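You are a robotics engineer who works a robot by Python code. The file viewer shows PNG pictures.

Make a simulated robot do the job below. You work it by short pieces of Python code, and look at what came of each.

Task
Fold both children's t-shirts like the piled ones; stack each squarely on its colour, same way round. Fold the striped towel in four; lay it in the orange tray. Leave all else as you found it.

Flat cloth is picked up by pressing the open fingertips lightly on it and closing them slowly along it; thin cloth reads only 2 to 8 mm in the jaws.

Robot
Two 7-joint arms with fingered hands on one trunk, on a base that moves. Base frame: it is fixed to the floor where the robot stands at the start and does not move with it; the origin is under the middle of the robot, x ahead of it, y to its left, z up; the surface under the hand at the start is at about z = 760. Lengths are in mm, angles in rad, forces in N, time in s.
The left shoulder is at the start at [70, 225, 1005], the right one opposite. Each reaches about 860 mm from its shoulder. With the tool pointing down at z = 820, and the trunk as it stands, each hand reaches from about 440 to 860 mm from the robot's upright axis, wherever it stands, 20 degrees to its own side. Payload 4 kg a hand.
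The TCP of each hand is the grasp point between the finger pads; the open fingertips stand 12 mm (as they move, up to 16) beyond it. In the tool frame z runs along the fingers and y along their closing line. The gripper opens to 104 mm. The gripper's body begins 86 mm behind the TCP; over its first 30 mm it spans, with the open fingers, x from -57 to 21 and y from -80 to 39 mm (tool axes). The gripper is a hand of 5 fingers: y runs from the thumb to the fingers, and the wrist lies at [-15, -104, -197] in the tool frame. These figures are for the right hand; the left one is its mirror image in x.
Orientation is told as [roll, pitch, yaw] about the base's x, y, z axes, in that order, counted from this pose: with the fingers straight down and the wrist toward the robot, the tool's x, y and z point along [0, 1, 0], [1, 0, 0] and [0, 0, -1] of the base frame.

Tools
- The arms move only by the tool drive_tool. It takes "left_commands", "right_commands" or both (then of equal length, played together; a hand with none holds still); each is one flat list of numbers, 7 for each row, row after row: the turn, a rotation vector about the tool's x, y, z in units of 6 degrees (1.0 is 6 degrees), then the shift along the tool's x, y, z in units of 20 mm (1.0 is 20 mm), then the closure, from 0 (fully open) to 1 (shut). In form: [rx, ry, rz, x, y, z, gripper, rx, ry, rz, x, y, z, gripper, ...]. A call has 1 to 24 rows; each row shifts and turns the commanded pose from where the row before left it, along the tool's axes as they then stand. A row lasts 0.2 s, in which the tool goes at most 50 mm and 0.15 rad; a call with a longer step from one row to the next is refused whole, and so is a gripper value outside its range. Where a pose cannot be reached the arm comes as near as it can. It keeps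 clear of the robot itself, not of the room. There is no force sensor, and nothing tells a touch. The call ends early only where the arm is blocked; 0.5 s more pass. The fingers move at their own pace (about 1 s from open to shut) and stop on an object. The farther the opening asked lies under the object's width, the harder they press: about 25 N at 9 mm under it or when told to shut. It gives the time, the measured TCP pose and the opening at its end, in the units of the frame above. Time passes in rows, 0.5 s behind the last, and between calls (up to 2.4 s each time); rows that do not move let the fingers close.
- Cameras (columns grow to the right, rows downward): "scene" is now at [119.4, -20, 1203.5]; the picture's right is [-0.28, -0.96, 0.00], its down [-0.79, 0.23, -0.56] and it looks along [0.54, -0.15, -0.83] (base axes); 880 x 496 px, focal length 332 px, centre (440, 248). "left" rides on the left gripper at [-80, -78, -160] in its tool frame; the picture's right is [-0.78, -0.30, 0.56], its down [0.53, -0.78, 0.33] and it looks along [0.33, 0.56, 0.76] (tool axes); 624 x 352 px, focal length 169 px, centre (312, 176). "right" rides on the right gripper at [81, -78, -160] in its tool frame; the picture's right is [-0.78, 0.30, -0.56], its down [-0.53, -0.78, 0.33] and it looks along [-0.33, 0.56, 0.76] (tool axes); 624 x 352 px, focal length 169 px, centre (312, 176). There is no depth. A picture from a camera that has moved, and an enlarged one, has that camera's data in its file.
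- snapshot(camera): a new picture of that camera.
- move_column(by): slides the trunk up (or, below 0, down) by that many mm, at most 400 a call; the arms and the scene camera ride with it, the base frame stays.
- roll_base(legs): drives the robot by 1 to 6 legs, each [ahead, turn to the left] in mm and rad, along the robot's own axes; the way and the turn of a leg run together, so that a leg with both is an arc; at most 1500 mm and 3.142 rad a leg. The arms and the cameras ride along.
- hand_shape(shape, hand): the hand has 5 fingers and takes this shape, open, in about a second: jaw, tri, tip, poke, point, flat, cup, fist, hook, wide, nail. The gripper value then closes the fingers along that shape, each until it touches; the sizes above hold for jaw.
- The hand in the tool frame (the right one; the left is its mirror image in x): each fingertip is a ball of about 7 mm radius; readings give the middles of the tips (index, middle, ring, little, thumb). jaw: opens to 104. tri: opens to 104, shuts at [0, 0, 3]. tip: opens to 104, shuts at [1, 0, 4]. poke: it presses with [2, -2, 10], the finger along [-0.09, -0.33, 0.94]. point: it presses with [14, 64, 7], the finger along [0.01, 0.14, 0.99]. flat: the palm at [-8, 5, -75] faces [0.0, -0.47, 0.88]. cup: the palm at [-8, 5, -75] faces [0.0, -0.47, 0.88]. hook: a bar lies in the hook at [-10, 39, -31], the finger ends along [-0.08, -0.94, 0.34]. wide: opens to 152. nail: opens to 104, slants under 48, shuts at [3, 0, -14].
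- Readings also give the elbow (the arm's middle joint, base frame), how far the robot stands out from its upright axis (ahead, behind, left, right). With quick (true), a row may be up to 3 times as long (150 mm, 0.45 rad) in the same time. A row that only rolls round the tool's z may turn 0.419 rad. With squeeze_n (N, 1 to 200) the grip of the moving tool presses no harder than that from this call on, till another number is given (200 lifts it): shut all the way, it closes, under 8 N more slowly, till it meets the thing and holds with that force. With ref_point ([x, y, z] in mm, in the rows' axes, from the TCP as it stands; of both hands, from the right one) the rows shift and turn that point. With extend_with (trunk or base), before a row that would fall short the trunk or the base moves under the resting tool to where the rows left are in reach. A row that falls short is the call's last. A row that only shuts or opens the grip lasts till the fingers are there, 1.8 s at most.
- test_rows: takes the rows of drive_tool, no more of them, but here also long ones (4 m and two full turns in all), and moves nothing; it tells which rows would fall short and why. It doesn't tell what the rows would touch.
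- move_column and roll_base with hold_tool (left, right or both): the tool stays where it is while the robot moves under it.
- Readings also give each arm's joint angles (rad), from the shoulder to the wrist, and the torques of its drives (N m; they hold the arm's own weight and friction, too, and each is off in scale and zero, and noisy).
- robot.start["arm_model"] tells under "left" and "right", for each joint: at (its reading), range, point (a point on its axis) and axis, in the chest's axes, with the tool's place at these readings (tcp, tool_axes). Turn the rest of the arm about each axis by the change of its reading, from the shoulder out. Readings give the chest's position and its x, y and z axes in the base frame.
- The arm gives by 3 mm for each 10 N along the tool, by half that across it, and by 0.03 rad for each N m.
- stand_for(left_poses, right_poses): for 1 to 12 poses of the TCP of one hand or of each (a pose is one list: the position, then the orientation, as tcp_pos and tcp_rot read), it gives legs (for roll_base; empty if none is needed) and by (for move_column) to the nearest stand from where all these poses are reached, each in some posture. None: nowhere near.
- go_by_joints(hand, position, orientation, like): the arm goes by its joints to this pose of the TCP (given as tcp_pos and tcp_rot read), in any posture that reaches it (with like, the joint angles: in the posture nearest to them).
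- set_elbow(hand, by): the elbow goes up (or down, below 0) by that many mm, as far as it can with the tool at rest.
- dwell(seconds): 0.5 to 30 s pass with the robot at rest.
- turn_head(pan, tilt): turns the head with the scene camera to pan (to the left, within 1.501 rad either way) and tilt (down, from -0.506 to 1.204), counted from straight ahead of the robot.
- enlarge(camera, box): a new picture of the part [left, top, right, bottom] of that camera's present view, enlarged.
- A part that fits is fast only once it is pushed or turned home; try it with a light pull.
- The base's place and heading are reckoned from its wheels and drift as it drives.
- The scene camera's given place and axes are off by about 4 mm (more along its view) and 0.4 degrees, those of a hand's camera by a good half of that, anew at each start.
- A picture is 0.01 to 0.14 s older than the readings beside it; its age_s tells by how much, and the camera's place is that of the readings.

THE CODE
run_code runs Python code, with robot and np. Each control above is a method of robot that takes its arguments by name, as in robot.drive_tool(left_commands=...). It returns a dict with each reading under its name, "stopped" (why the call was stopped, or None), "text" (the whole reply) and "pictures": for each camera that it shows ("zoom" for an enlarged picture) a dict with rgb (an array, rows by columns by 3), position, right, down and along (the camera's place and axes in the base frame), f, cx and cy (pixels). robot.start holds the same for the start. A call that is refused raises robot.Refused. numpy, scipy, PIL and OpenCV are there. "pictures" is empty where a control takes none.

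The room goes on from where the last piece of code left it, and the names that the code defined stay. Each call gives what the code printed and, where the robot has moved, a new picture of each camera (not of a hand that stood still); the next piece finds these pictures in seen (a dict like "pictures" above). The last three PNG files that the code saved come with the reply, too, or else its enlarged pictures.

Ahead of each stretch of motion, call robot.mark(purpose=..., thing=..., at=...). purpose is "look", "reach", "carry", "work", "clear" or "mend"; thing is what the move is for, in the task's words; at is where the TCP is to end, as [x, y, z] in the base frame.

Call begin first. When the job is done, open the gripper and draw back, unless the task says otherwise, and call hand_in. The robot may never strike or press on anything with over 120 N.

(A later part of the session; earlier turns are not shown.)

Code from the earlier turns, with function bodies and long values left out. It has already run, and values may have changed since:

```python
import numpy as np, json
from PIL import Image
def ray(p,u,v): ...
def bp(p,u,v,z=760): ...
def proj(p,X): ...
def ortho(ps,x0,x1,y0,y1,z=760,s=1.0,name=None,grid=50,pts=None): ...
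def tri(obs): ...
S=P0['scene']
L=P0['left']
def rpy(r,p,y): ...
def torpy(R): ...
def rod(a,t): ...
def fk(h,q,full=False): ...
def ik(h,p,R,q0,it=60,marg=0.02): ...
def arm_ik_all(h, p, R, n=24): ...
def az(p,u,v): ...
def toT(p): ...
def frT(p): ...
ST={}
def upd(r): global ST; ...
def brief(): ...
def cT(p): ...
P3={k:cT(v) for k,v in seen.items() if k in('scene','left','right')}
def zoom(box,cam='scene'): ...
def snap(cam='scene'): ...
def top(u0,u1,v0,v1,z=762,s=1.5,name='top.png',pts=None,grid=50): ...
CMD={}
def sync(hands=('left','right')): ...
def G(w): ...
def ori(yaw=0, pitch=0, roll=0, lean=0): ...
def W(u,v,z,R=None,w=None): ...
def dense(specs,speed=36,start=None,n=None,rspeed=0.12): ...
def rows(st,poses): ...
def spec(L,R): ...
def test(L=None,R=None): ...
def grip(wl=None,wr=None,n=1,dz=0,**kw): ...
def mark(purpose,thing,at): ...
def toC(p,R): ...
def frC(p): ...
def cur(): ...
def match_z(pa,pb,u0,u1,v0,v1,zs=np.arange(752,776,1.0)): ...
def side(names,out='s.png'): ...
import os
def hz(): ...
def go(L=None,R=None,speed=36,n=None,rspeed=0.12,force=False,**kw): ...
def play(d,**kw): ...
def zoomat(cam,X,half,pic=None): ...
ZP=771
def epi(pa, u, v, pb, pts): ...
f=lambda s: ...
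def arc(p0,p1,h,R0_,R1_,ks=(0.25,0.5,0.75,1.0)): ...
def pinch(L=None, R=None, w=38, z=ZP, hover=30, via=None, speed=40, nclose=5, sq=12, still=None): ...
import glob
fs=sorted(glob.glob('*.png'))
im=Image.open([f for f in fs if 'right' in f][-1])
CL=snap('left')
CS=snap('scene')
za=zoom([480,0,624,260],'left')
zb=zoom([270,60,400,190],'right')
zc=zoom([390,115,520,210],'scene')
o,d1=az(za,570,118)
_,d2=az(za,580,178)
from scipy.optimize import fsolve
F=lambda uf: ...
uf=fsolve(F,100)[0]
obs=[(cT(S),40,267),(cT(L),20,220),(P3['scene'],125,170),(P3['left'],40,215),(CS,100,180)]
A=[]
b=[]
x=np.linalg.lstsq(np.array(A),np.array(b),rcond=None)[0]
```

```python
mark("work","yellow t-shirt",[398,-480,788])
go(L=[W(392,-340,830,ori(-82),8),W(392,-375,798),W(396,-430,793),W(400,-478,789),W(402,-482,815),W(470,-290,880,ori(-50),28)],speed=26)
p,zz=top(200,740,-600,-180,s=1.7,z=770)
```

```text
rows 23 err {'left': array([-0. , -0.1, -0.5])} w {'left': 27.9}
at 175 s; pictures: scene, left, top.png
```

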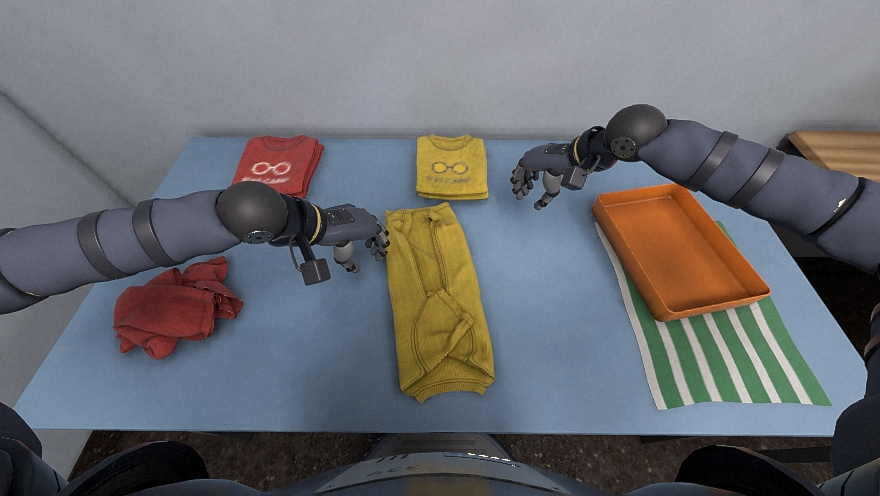

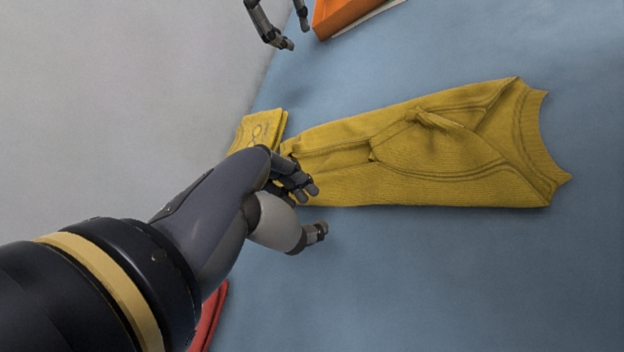

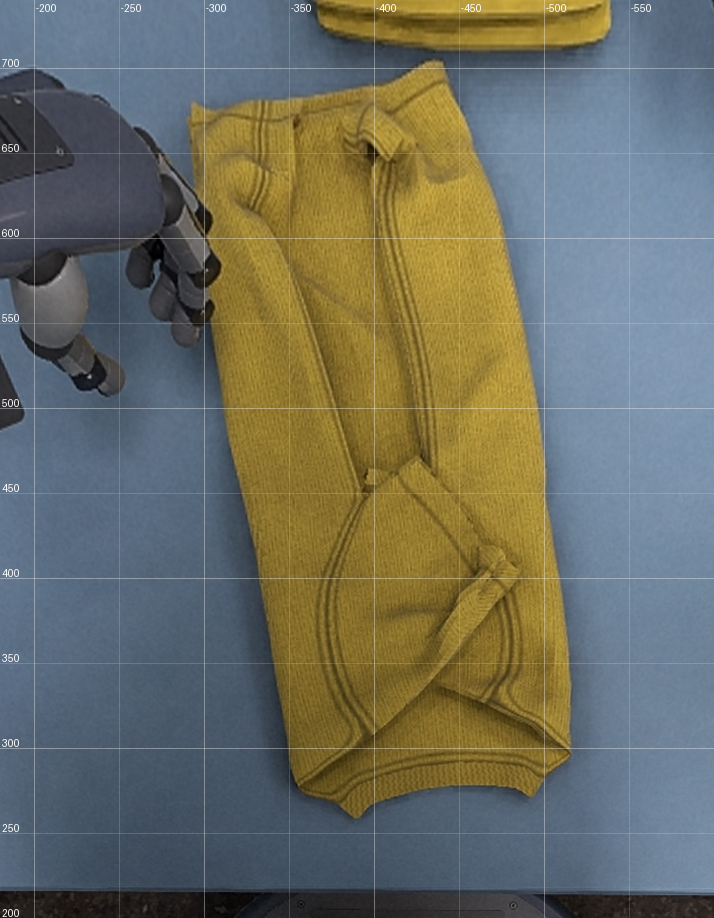

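```python
mark("reach","yellow t-shirt",[650,-305,775])
upd(robot.roll_base(legs=[[135,0]]));sync();brief()
p,zz=top(240,960,-600,-180,s=1.3,z=770)
for yaw,lean in((70,20),(70,30),(55,20)):
    f=lambda s:[W(650,-370+s*65,775,ori(9-s*yaw,-15)),W(740,-430+s*70,835,ori(-s*yaw,-15,0,-lean/2)),W(885,-447+s*72,815,ori(-s*yaw,-15,0,-lean))]
    print(yaw,lean,test(f(1),f(-1))['text'][:0])
```

```text
left T [ 611.7 -291.4  877.2] rpyT [-0.007  0.002 -0.875] w 27.9 elbowT [ 419.   79. 1100.] q [1.134, 1.04, -1.433, 2.231, 1.019, -0.904, 0.398]
right T [ 741.9 -592.2  896.4] rpyT [0.007 0.003 0.785] w 25.1 elbowT [ 456. -897. 1116.] q [1.281, 0.92, -1.429, 1.782, 1.332, -0.874, 0.089]
t 175.8 base [235.3, -390.8, 0.152] chest [246.9, -388.3, 1175.2] head [0.002, 0.977]
every row is in reach
left fingertips at the last pose, as now bent (base frame): [[933.0, -259.0, 820.0], [946.0, -251.0, 826.0], [959.0, -242.0, 835.0], [966.0, -235.0, 851.0], [922.0, -219.0, 808.0]]
right fingertips at the last pose, as now bent (base frame): [[947.0, -359.0, 820.0], [963.0, -363.0, 825.0], [977.0, -367.0, 835.0], [986.0, -372.0, 850.0], [949.0, -397.0, 809.0]]
70 20 
every row is in reach
left fingertips at the last pose, as now bent (base frame): [[932.0, -259.0, 820.0], [945.0, -251.0, 829.0], [955.0, -243.0, 840.0], [960.0, -236.0, 857.0], [924.0, -219.0, 807.0]]
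right fingertips at the last pose, as now bent (base frame): [[947.0, -360.0, 820.0], [961.0, -363.0, 828.0], [974.0, -367.0, 839.0], [980.0, -373.0, 856.0], [951.0, -397.0, 808.0]]
70 30 
every row is in reach
left fingertips at the last pose, as now bent (base frame): [[938.0, -257.0, 822.0], [949.0, -245.0, 827.0], [958.0, -233.0, 835.0], [964.0, -223.0, 851.0], [918.0, -222.0, 806.0]]
right fingertips at the last pose, as now bent (base frame): [[952.0, -360.0, 822.0], [966.0, -367.0, 826.0], [979.0, -375.0, 835.0], [987.0, -385.0, 850.0], [945.0, -396.0, 807.0]]
55 20
at 176 s; pictures: scene, right, left, top.png
```

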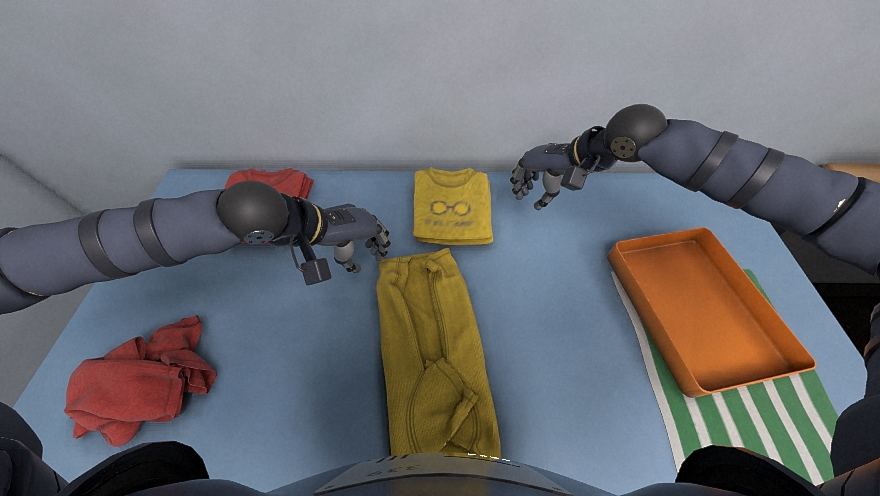

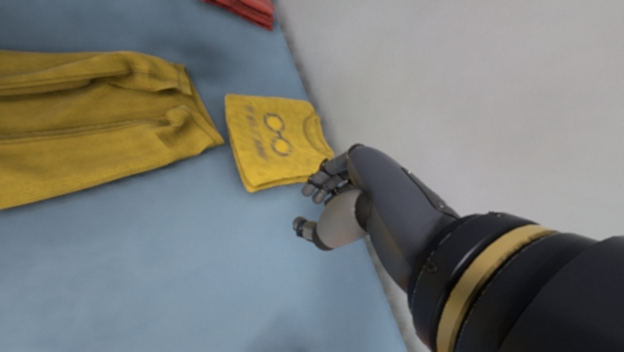

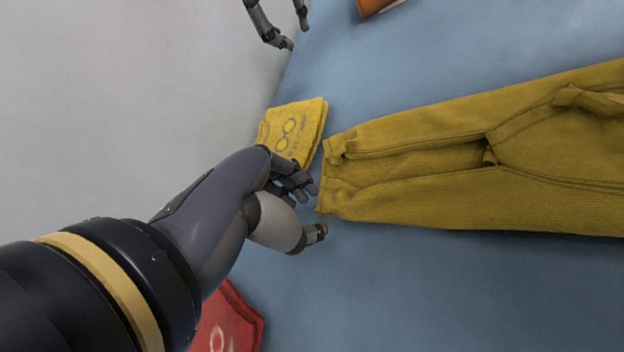

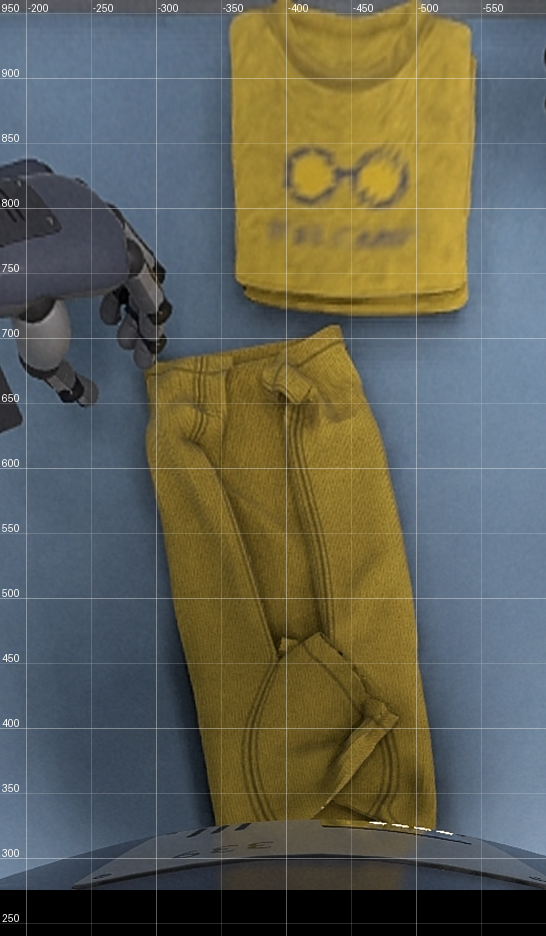

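```python
def pinch(L=None,R=None,w=38,z=ZP,hover=30,via=None,speed=40,nclose=5,sq=12,still=None):
    s={}
    for h,a in (('left',L),('right',R)):
        if a is None: continue
        zz_=a[3] if len(a)>3 else z
        s[h]=list((via or {}).get(h,[]))+[W(a[0],a[1],zz_+hover,a[2],w),W(a[0],a[1],zz_+5)]
    d=dense(s,speed)
    for h in d:
        x=dict(d[h][-1]);x['p']=x['p']-[0,0,5];d[h].append(x);d[h].append(dict(x))
        g0=x['g'];sg={'thumb':-1,'fingers':1,None:0}[(still or {}).get(h)]
        for i in range(nclose):
            y=dict(x);k=(i+1)/nclose;y['g']=g0+(1-g0)*k
            y['p']=x['p']+sg*x['R'][:,1]*k*(w/2+(0 if sg<0 else -3));d[h].append(y)
    N=len(next(iter(d.values())));idx=np.unique(np.round(np.linspace(0,N-1,min(N,24))).astype(int))
    t=robot.test_rows(**{h+'_commands':rows(CMD[h],[d[h][i] for i in idx]) for h in d})['text']
    if 'every row is in reach' not in t: raise RuntimeError('not moved: '+t.split('fingertips')[0])
    return play(d,squeeze_n=sq)
pinch(L=(639,-305,ori(-75,-12)),R=(656,-449,ori(90,-12)),z=774,w=32,hover=35,still={'left':'thumb','right':'thumb'})
print(CMD['left']['p'],CMD['right']['p']);hz()
```

```text
rows 16 err {'left': array([-3.9, -0. ,  2.8]), 'right': array([-3.6,  0.2,  2.6])} w {'left': 16.0, 'right': 14.4}
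[ 634.94938835 -289.88291153  770.67341295] [ 656.         -464.65036161  770.67341295]
at 180 s; pictures: scene, right, left, hz.png
```

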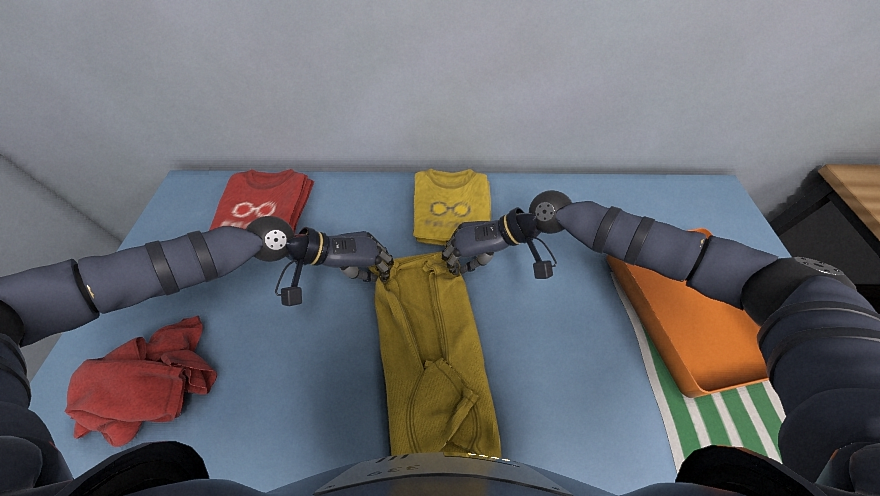

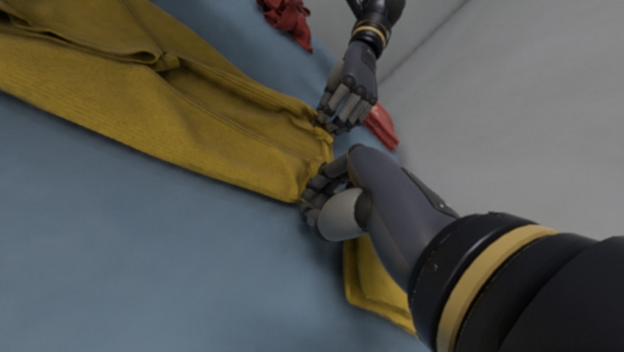

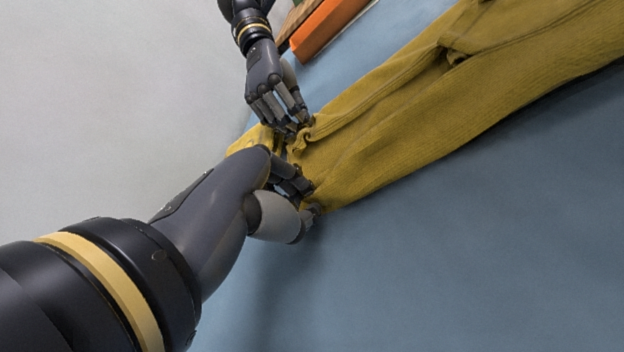

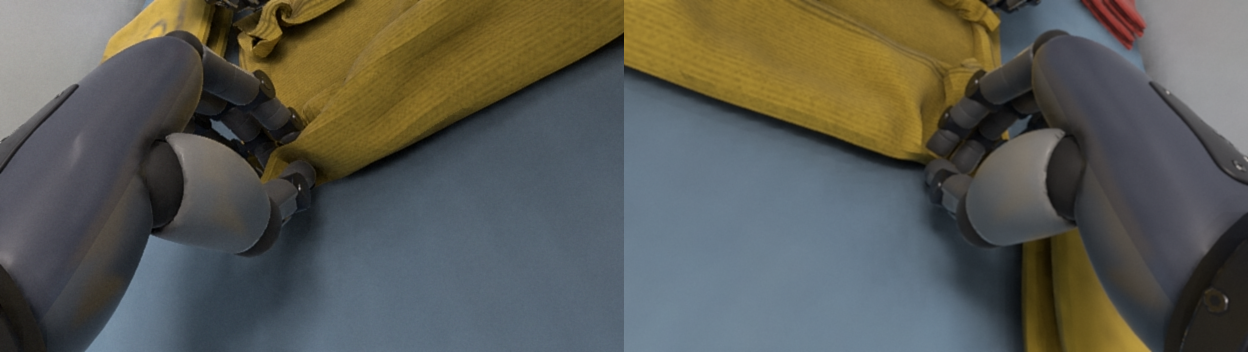

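```python
for h in CMD: CMD[h]['p']=CMD[h]['p']+[-3.8,0,0]
f=lambda s:[W(648-s*6,-410+s*85,822,ori(-s*82+4,-12,0,-5)),W(725,-468+s*84,862,ori(-s*80,-12,0,-12)),W(862,-449+s*84,850,ori(-s*75,-12,0,-22))]
mark("carry","yellow t-shirt",[865,-365,815])
go(f(1),f(-1),speed=24)
p,zz=top(380,960,-600,-280,s=1.6,z=800);hz()
```

```text
rows 14 err {'left': array([-0.2, -0.4,  3.3]), 'right': array([-0.5, -0.3,  3.7])} w {'left': 4.9, 'right': 12.0}
at 184 s; pictures: scene, right, left, top.png, hz.png
```

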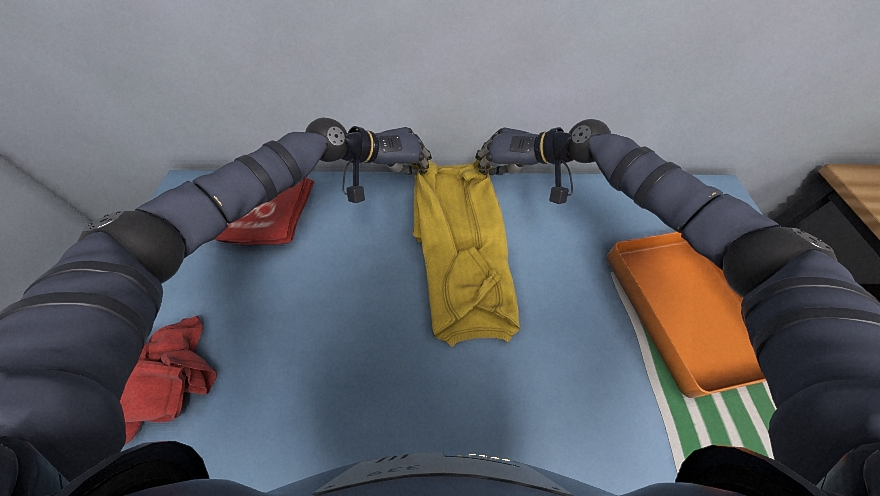

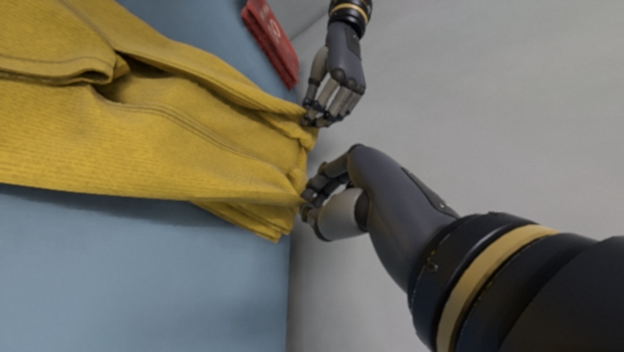

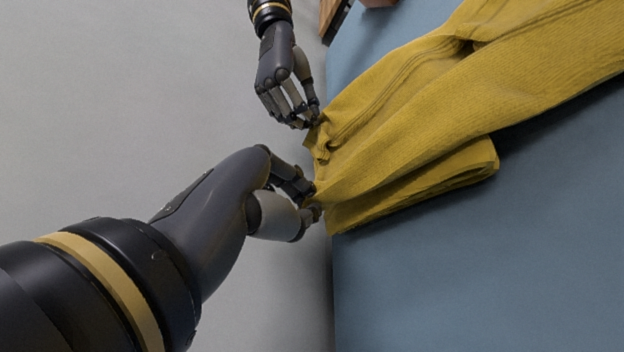

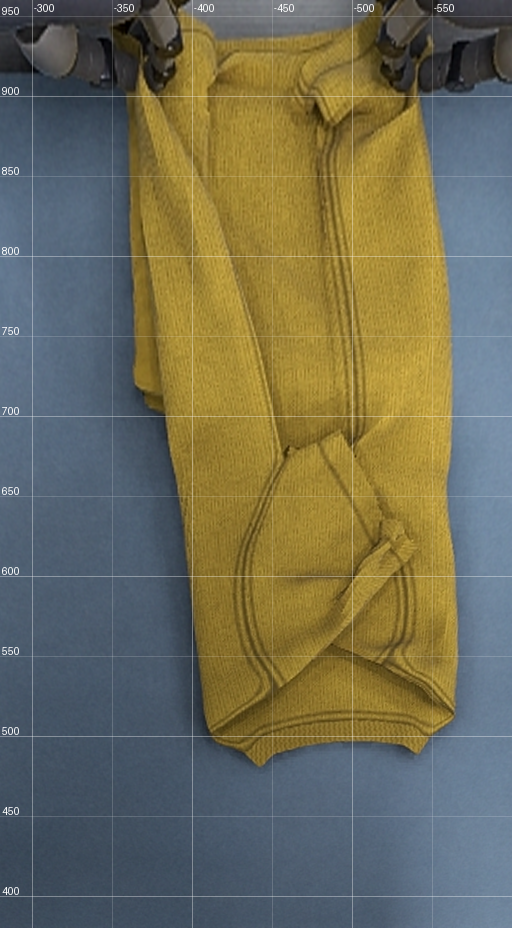

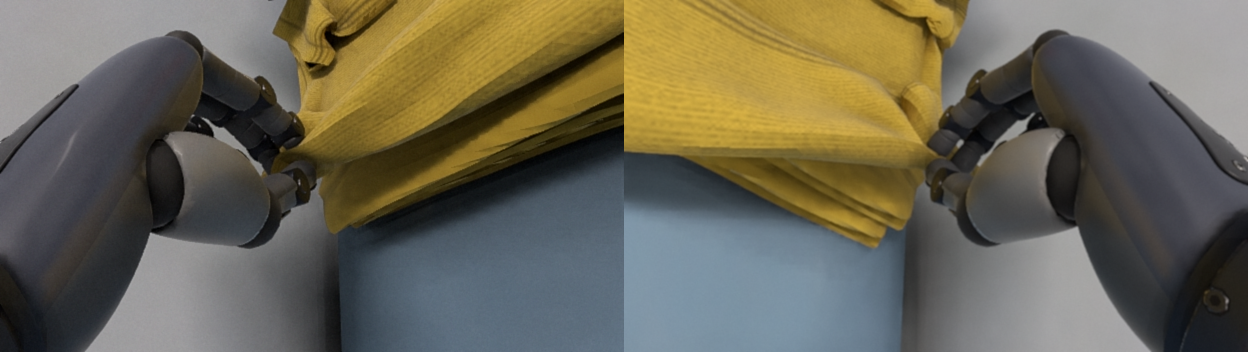

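```python
for h in CMD: CMD[h]['p']=CMD[h]['p']+[0,0,3.4]
f=lambda s:[W(857,-432+s*84,880),W(857,-402+s*84,876),W(868,-408+s*84,838),W(874,-447+s*84,826)]
go(f(1),f(-1),speed=18)
p,zz=top(380,960,-600,-280,s=1.6,z=805);hz()
```

```text
rows 9 err {'left': array([ 0.2, -1.1, -0.1]), 'right': array([ 0.1, -0.1,  0.1])} w {'left': 4.9, 'right': 10.3}
at 188 s; pictures: scene, right, left, top.png, hz.png
```

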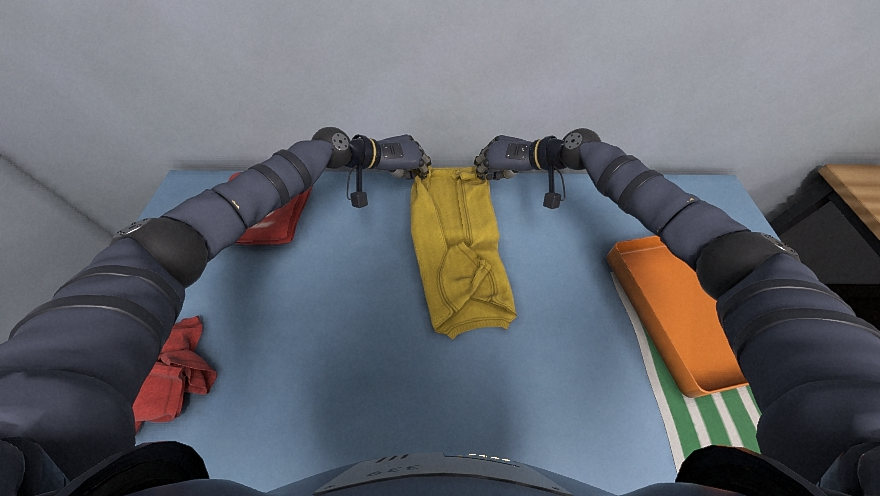

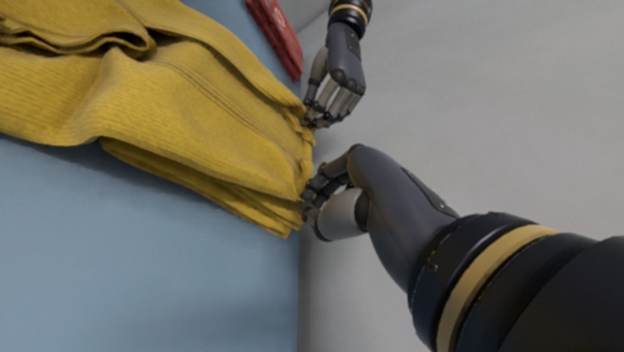

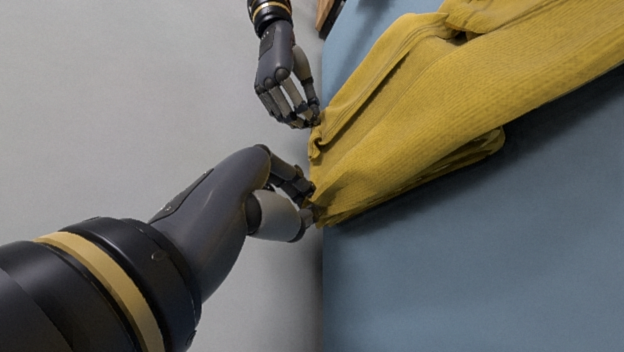

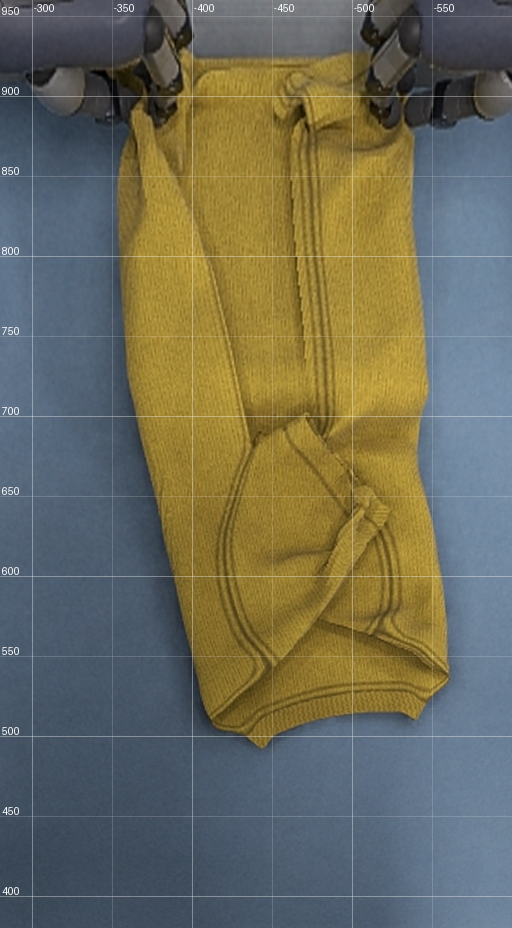

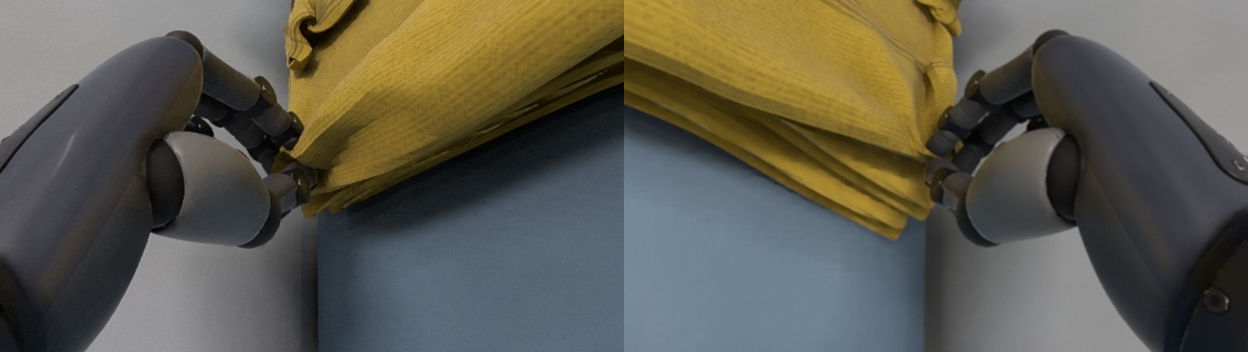

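```python
mark("clear","yellow t-shirt",[600,-330,880])
f=lambda s:[W(874,-447+s*83,818)]
go(f(1),f(-1),n=1)
f=lambda s:[W(874,-447+s*88,821,w=24),W(868,-447+s*96,858,w=28),W(620,-470+s*170,885,ori(10-s*55,0))]
go(f(1),f(-1),speed=36)
p,zz=top(420,960,-620,-300,s=1.7,z=772)
```

```text
rows 1 err {'left': array([ 0.2, -1. ,  0.3]), 'right': array([-0.4, -0.5, -0.1])} w {'left': 4.9, 'right': 10.1}
rows 11 err {'left': array([-0.1, -1.3, -1.1]), 'right': array([-1.1,  0.1, -1.6])} w {'left': 28.1, 'right': 26.8}
at 193 s; pictures: scene, right, left, top.png
```

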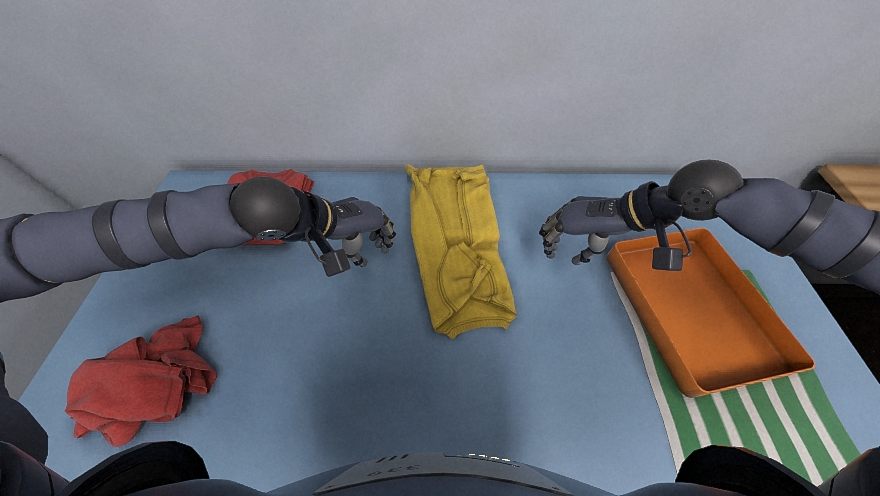

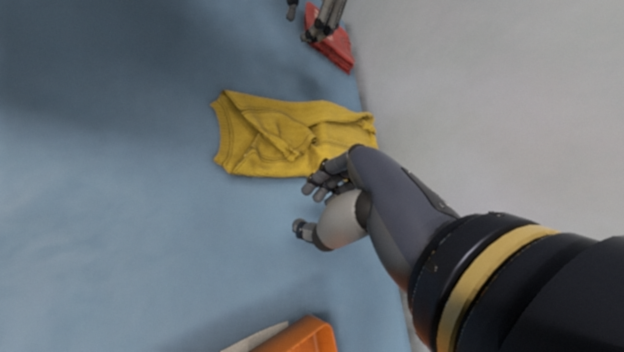

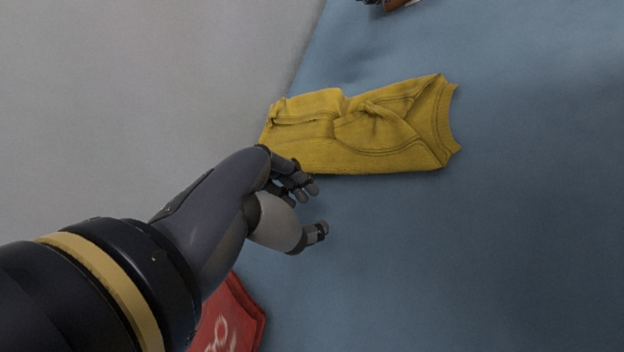

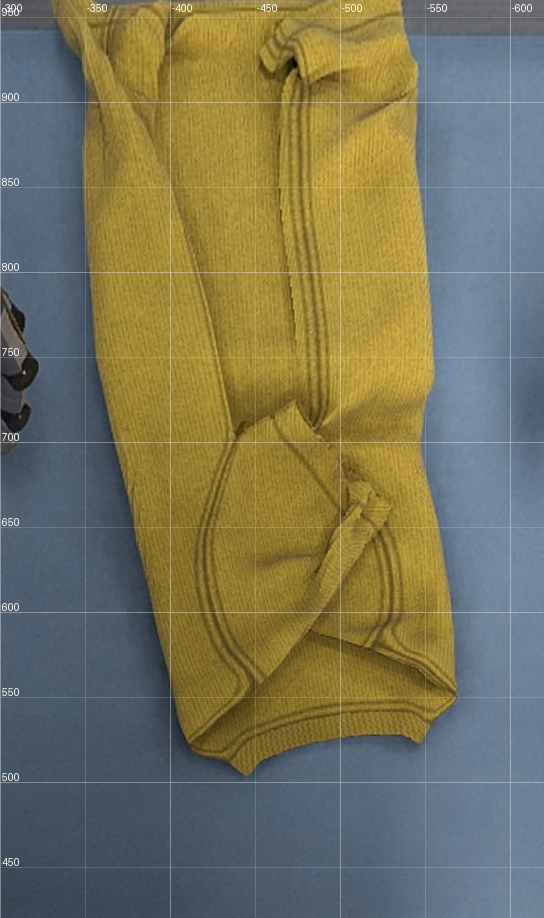

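```python
mark("reach","yellow t-shirt",[548,-415,774])
upd(robot.roll_base(legs=[[42,0]]))
p,zz=top(440,700,-620,-340,s=2.5,z=772)
sync();brief()
```

```text
left T [ 665.5 -301.5  882.5] rpyT [ 0.004 -0.002 -0.786] w 28.1 elbowT [ 479.   68. 1106.] q [1.206, 0.99, -1.497, 2.22, 0.935, -0.937, 0.567]
right T [ 664.5 -640.3  882.6] rpyT [-0.002  0.     1.138] w 26.8 elbowT [ 409. -952. 1128.] q [1.162, 1.241, -1.41, 2.059, 1.6, -0.826, -0.433]
t 193.8 base [282.9, -381.1, 0.154] chest [286.8, -382.3, 1175.5] head [0.002, 0.977]
at 194 s; pictures: scene, right, left, top.png
```

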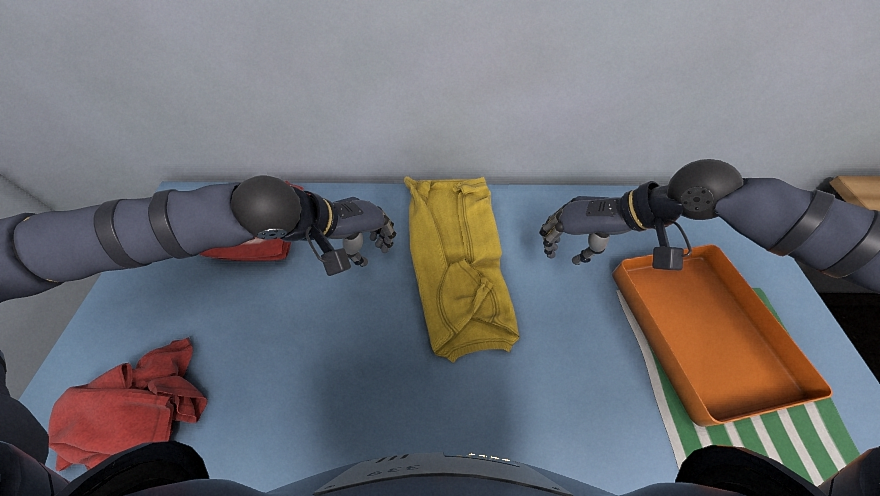

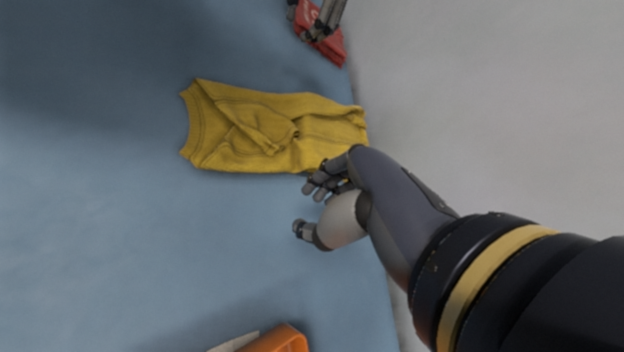

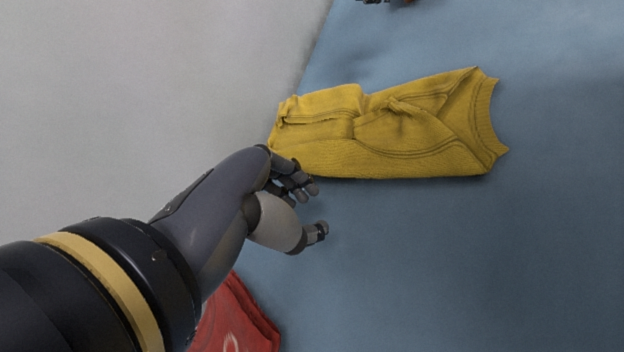

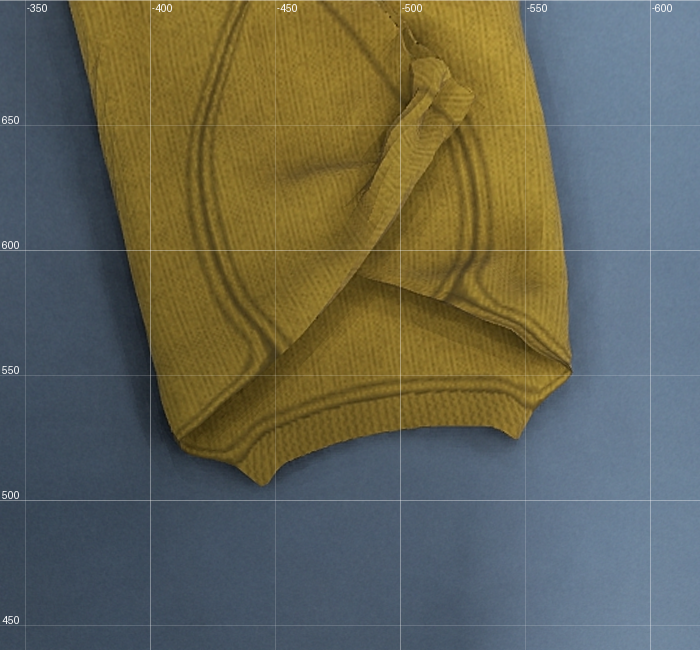

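```python
def fixcmd(hands=('left','right')):
    for h in hands: CMD[h]['p']=toT(ST[h+'_tcp_pos'])
go([W(549,-410,812,ori(-73,-12),30)],[W(575,-560,812,ori(95,-12),30)],speed=40);fixcmd()
pinch(L=(548,-415,ori(-73,-12)),R=(575,-554,ori(95,-12)),z=774,w=30,hover=15,still={'left':'thumb','right':'thumb'})
print(CMD['left']['p'],CMD['right']['p']);hz()
```

```text
rows 6 err {'left': array([-2.2,  0.5,  0.9]), 'right': array([-2.1, -0. ,  1. ])} w {'left': 30.4, 'right': 29.1}
rows 9 err {'left': array([ 0. , -1.3,  1. ]), 'right': array([-0.3,  1.2,  0.7])} w {'left': 13.7, 'right': 14.2}
[ 543.71025978 -400.96889196  770.88132464] [ 576.27876771 -568.61638181  770.88132464]
at 198 s; pictures: scene, right, left, hz.png
```

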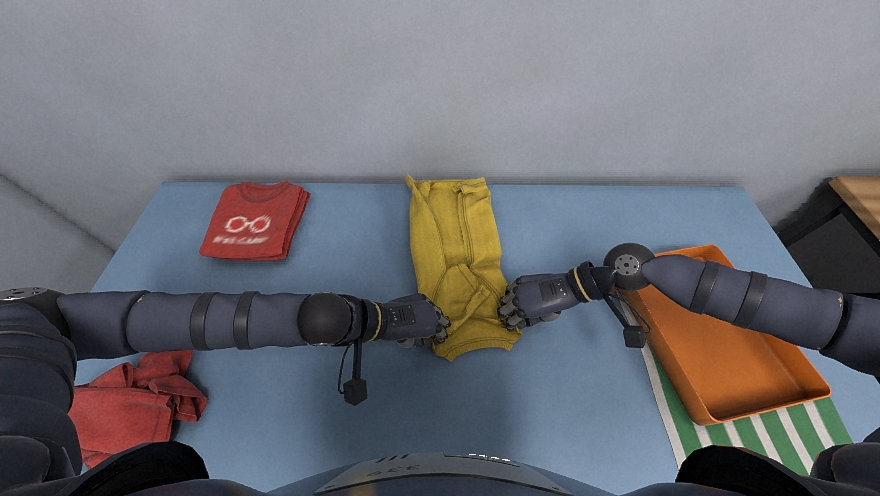

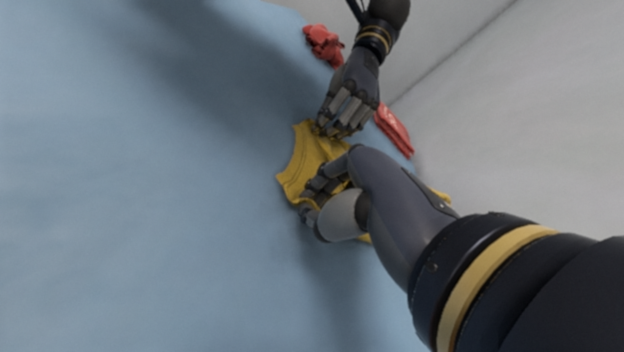

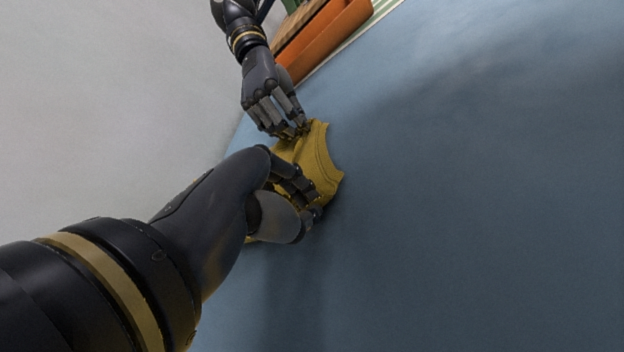

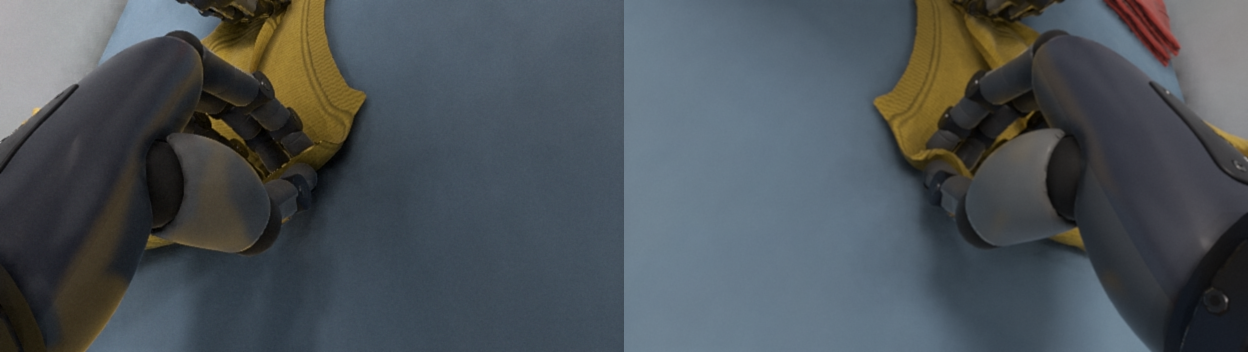

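```python
def half(s):
    return [W(575-s*14,-482+s*84,848,ori(10-s*86,-45,0,25)),
            W(640-s*8,-468+s*84,930,ori(5-s*90,-75,0,58)),
            W(735-s*2,-453+s*84,962,ori(-s*98,-90,0,95)),
            W(828,-448+s*84,912,ori(-s*108,-98,0,135)),
            W(872,-447+s*84,846,ori(-s*115,-105,0,168))]
test(half(1),half(-1))
mark("work","yellow t-shirt",[872,-363,840])
go(half(1),half(-1),speed=30,rspeed=0.14)
brief()
p,zz=top(640,960,-600,-300,s=2.2,z=830);hz()
```

```text
every row is in reach
left fingertips at the last pose, as now bent (base frame): [[923.0, -224.0, 836.0], [910.0, -232.0, 833.0], [894.0, -240.0, 834.0], [875.0, -239.0, 831.0], [917.0, -227.0, 851.0]]
right fingertips at the last pose, as now bent (base frame): [[950.0, -394.0, 837.0], [934.0, -390.0, 832.0], [918.0, -386.0, 833.0], [899.0, -394.0, 831.0], [943.0, -392.0, 851.0]]
rows 28 err {'left': array([0.2, 0.2, 0.9]), 'right': array([-0.7,  0.4,  0.9])} w {'left': 8.2, 'right': 6.7}
left T [ 872.2 -362.8  846.9] rpyT [-0.86   1.316  1.175] w 8.2 elbowT [ 595.  -63. 1189.] q [1.662, 0.457, -2.405, 1.442, 2.855, -0.058, 1.772]
right T [ 871.3 -530.6  846.9] rpyT [ 0.847  1.314 -1.189] w 6.7 elbowT [ 574. -819. 1180.] q [1.632, 0.593, -2.342, 1.443, 2.683, -0.143, 1.822]
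t 205.4 base [282.8, -381.1, 0.154] chest [283.7, -382.7, 1176.5] head [0.002, 0.977]
at 206 s; pictures: scene, right, left, top.png, hz.png
```

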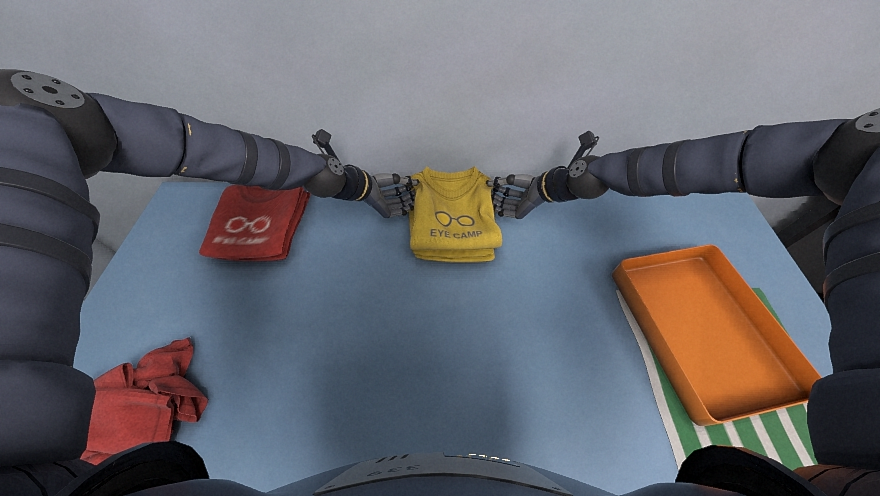

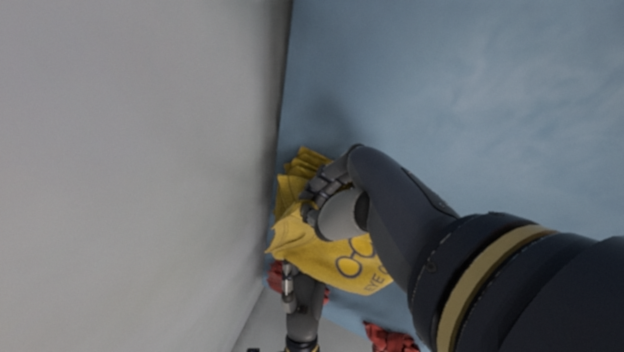

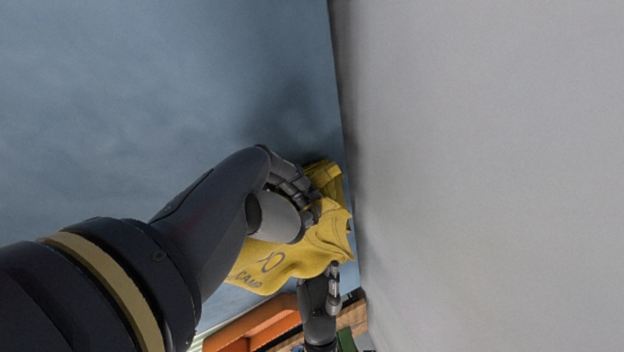

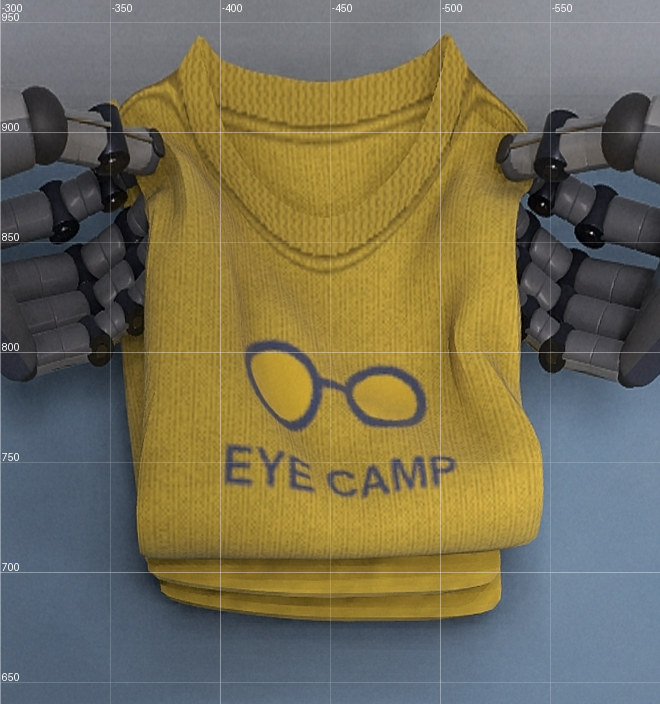

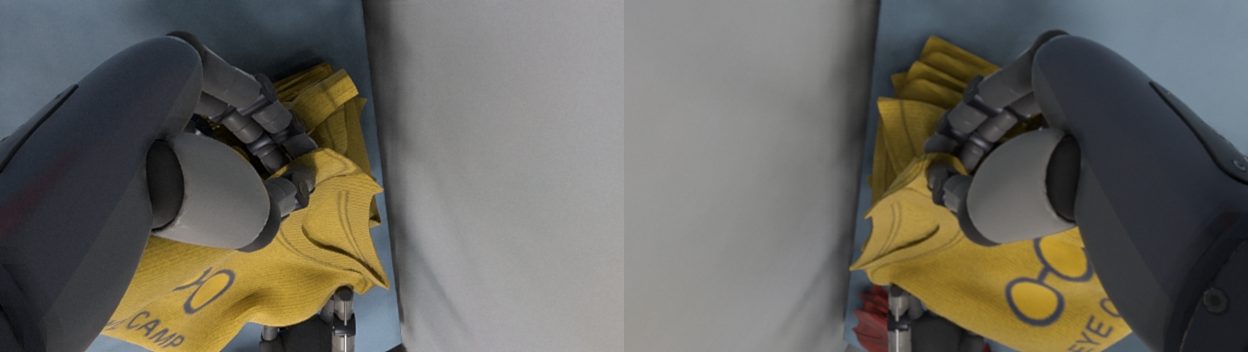

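```python
mark("clear","yellow t-shirt",[620,-200,960])
f=lambda s:[W(876,-447+s*84,839)]
go(f(1),f(-1),n=1)
f=lambda s:[W(876,-447+s*86,843,w=20),W(872,-447+s*112,846,w=26),W(850,-447+s*160,880,ori(-s*108,-98,0,140)),W(740,-440+s*220,950,ori(-s*95,-80,0,75)),W(640,-430+s*250,960,ori(-s*60,-35,0,10),40)]
go(f(1)[:2],f(-1)[:2],n=4)
go(f(1)[2:],f(-1)[2:],speed=40,rspeed=0.14)
p,zz=top(640,960,-600,-300,s=2.2,z=825)
zc=zoomat('scene',[810,-447,815],130);Image.fromarray(zc['rgb'].astype(np.uint8)).save('k.png')
za=zoomat('left',[810,-447,815],110);zb=zoomat('right',[810,-447,815],110);Image.fromarray(np.concatenate([za['rgb'],zb['rgb']],1).astype(np.uint8)).save('k2.png')
```

```text
rows 1 err {'left': array([-0.3, -0.1,  1.3]), 'right': array([-1.2,  0.4,  0.7])} w {'left': 8.2, 'right': 6.7}
rows 4 err {'left': array([ 0.3, -0.8,  0.6]), 'right': array([-0.3,  0.4,  1.1])} w {'left': 25.3, 'right': 25.6}
rows 24 err {'left': array([-0. , -0.5,  0.4]), 'right': array([-0.3,  0.1,  0. ])} w {'left': 38.8, 'right': 39.5}
at 213 s; pictures: scene, right, left, top.png, k.png, k2.png
```

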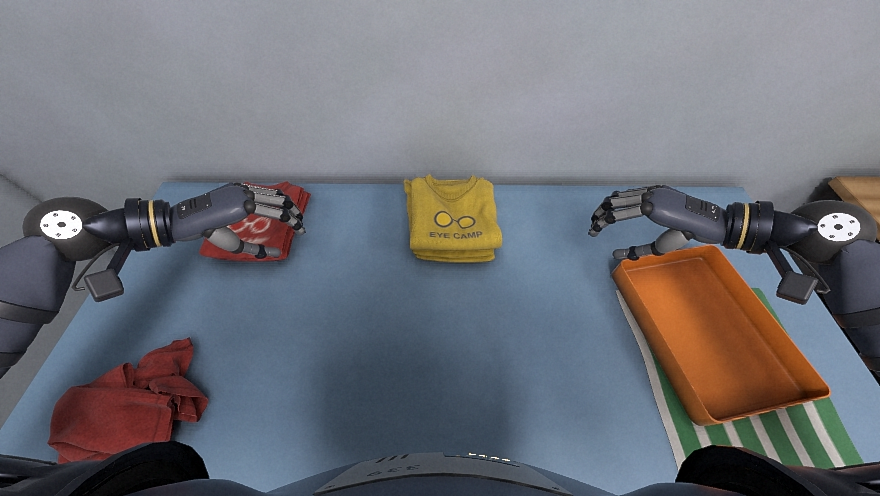

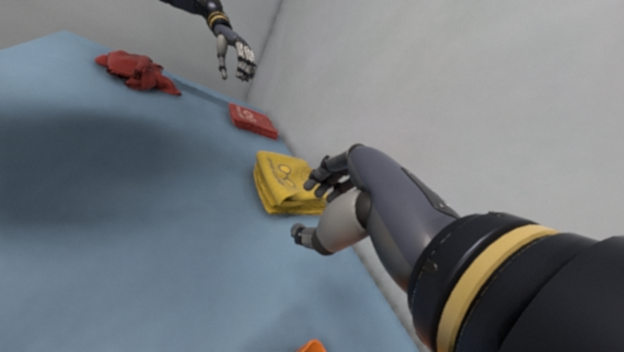

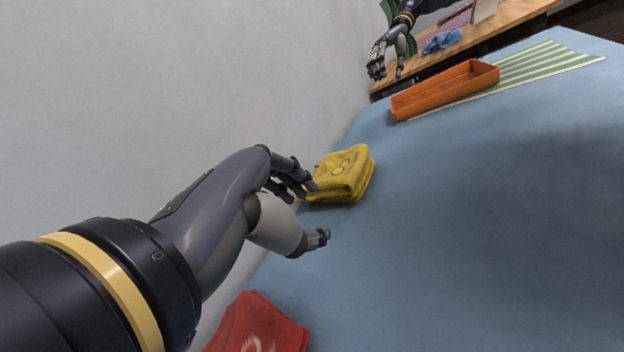

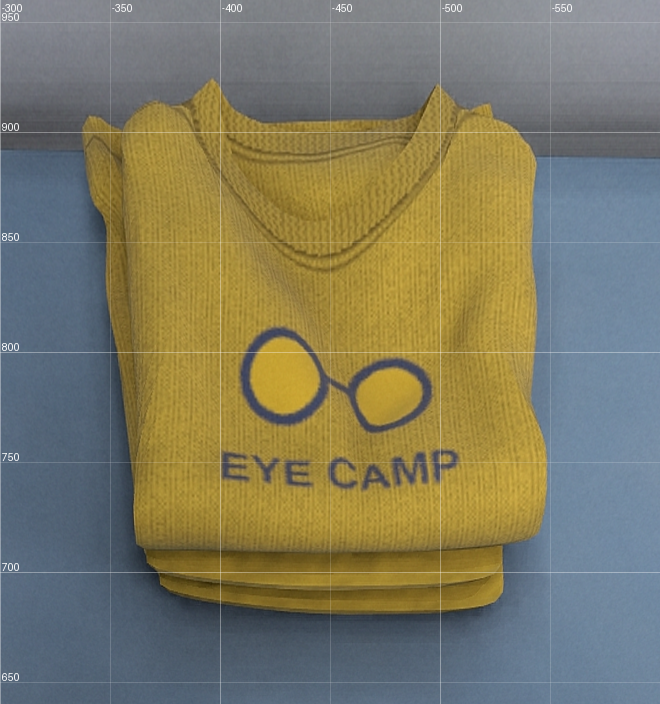

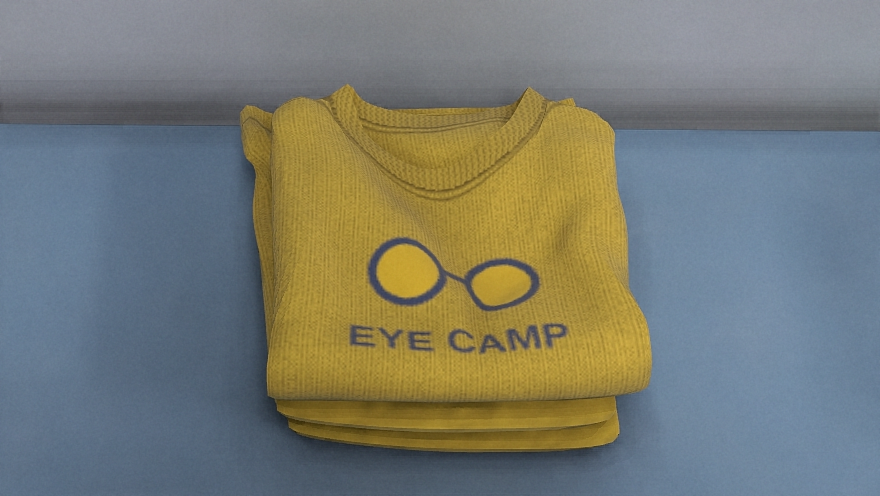

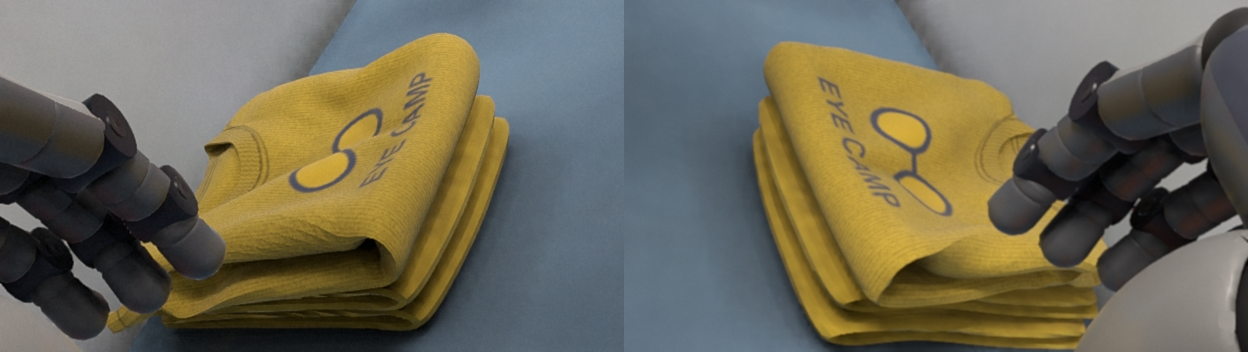

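```python
print('eyeL',tri([(zc,405,272),(za,323,171),(zb,901-624,127)]))
print('eyeR',tri([(zc,501,285),(zb,922-624,194)]))
print('E',tri([(zc,352,325),(za,365,174),(zb,831-624,80)]))
print('P',tri([(zc,556,350),(za,427,93),(zb,882-624,205)]))
print('hem corner',tri([(zc,247,107),(za,110,328)]))
```

```text
eyeL (array([ 781.5, -426.2,  834.7]), array([2. , 2.5, 1.7]))
eyeR (array([ 778.4, -476.5,  825.6]), array([0.8, 0.8]))
E (array([ 739.2, -401.7,  844.5]), array([1.1, 2.4, 3.1]))
P (array([ 739.7, -498.2,  830. ]), array([4.5, 3.3, 2.2]))
hem corner (array([ 930.7, -337.2,  801.2]), array([0.3, 0.3]))
at 213 s; pictures: none, as the robot has not moved
```

```python
mark("work","yellow t-shirt",[905,-345,806])
Lw=[W(840,-270,870,ori(-25,-25),4),W(903,-305,807,ori(-15,-25))]
Rw=[W(700,-560,900,ori(35,-10),4),W(722,-478,862,ori(20,-5))]
go(Lw,Rw,speed=40)
go([W(903,-322,807),W(903,-347,808)],[W(722,-478,838),W(722,-478,829)],n=5)
hz();print(ST['right_joint torques'])
```

```text
rows 10 err {'left': array([ 0.2, -0.4,  0.2]), 'right': array([-0. ,  0.3,  0.8])} w {'left': 4.4, 'right': 4.6}
rows 5 err {'left': array([1. , 0.2, 1.5]), 'right': array([-0.5,  0.1,  0.4])} w {'left': 4.2, 'right': 4.6}
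[13.66, 0.29, 3.72, 4.97, -0.44, 0.73, 0.11]
at 217 s; pictures: scene, right, left, hz.png
```

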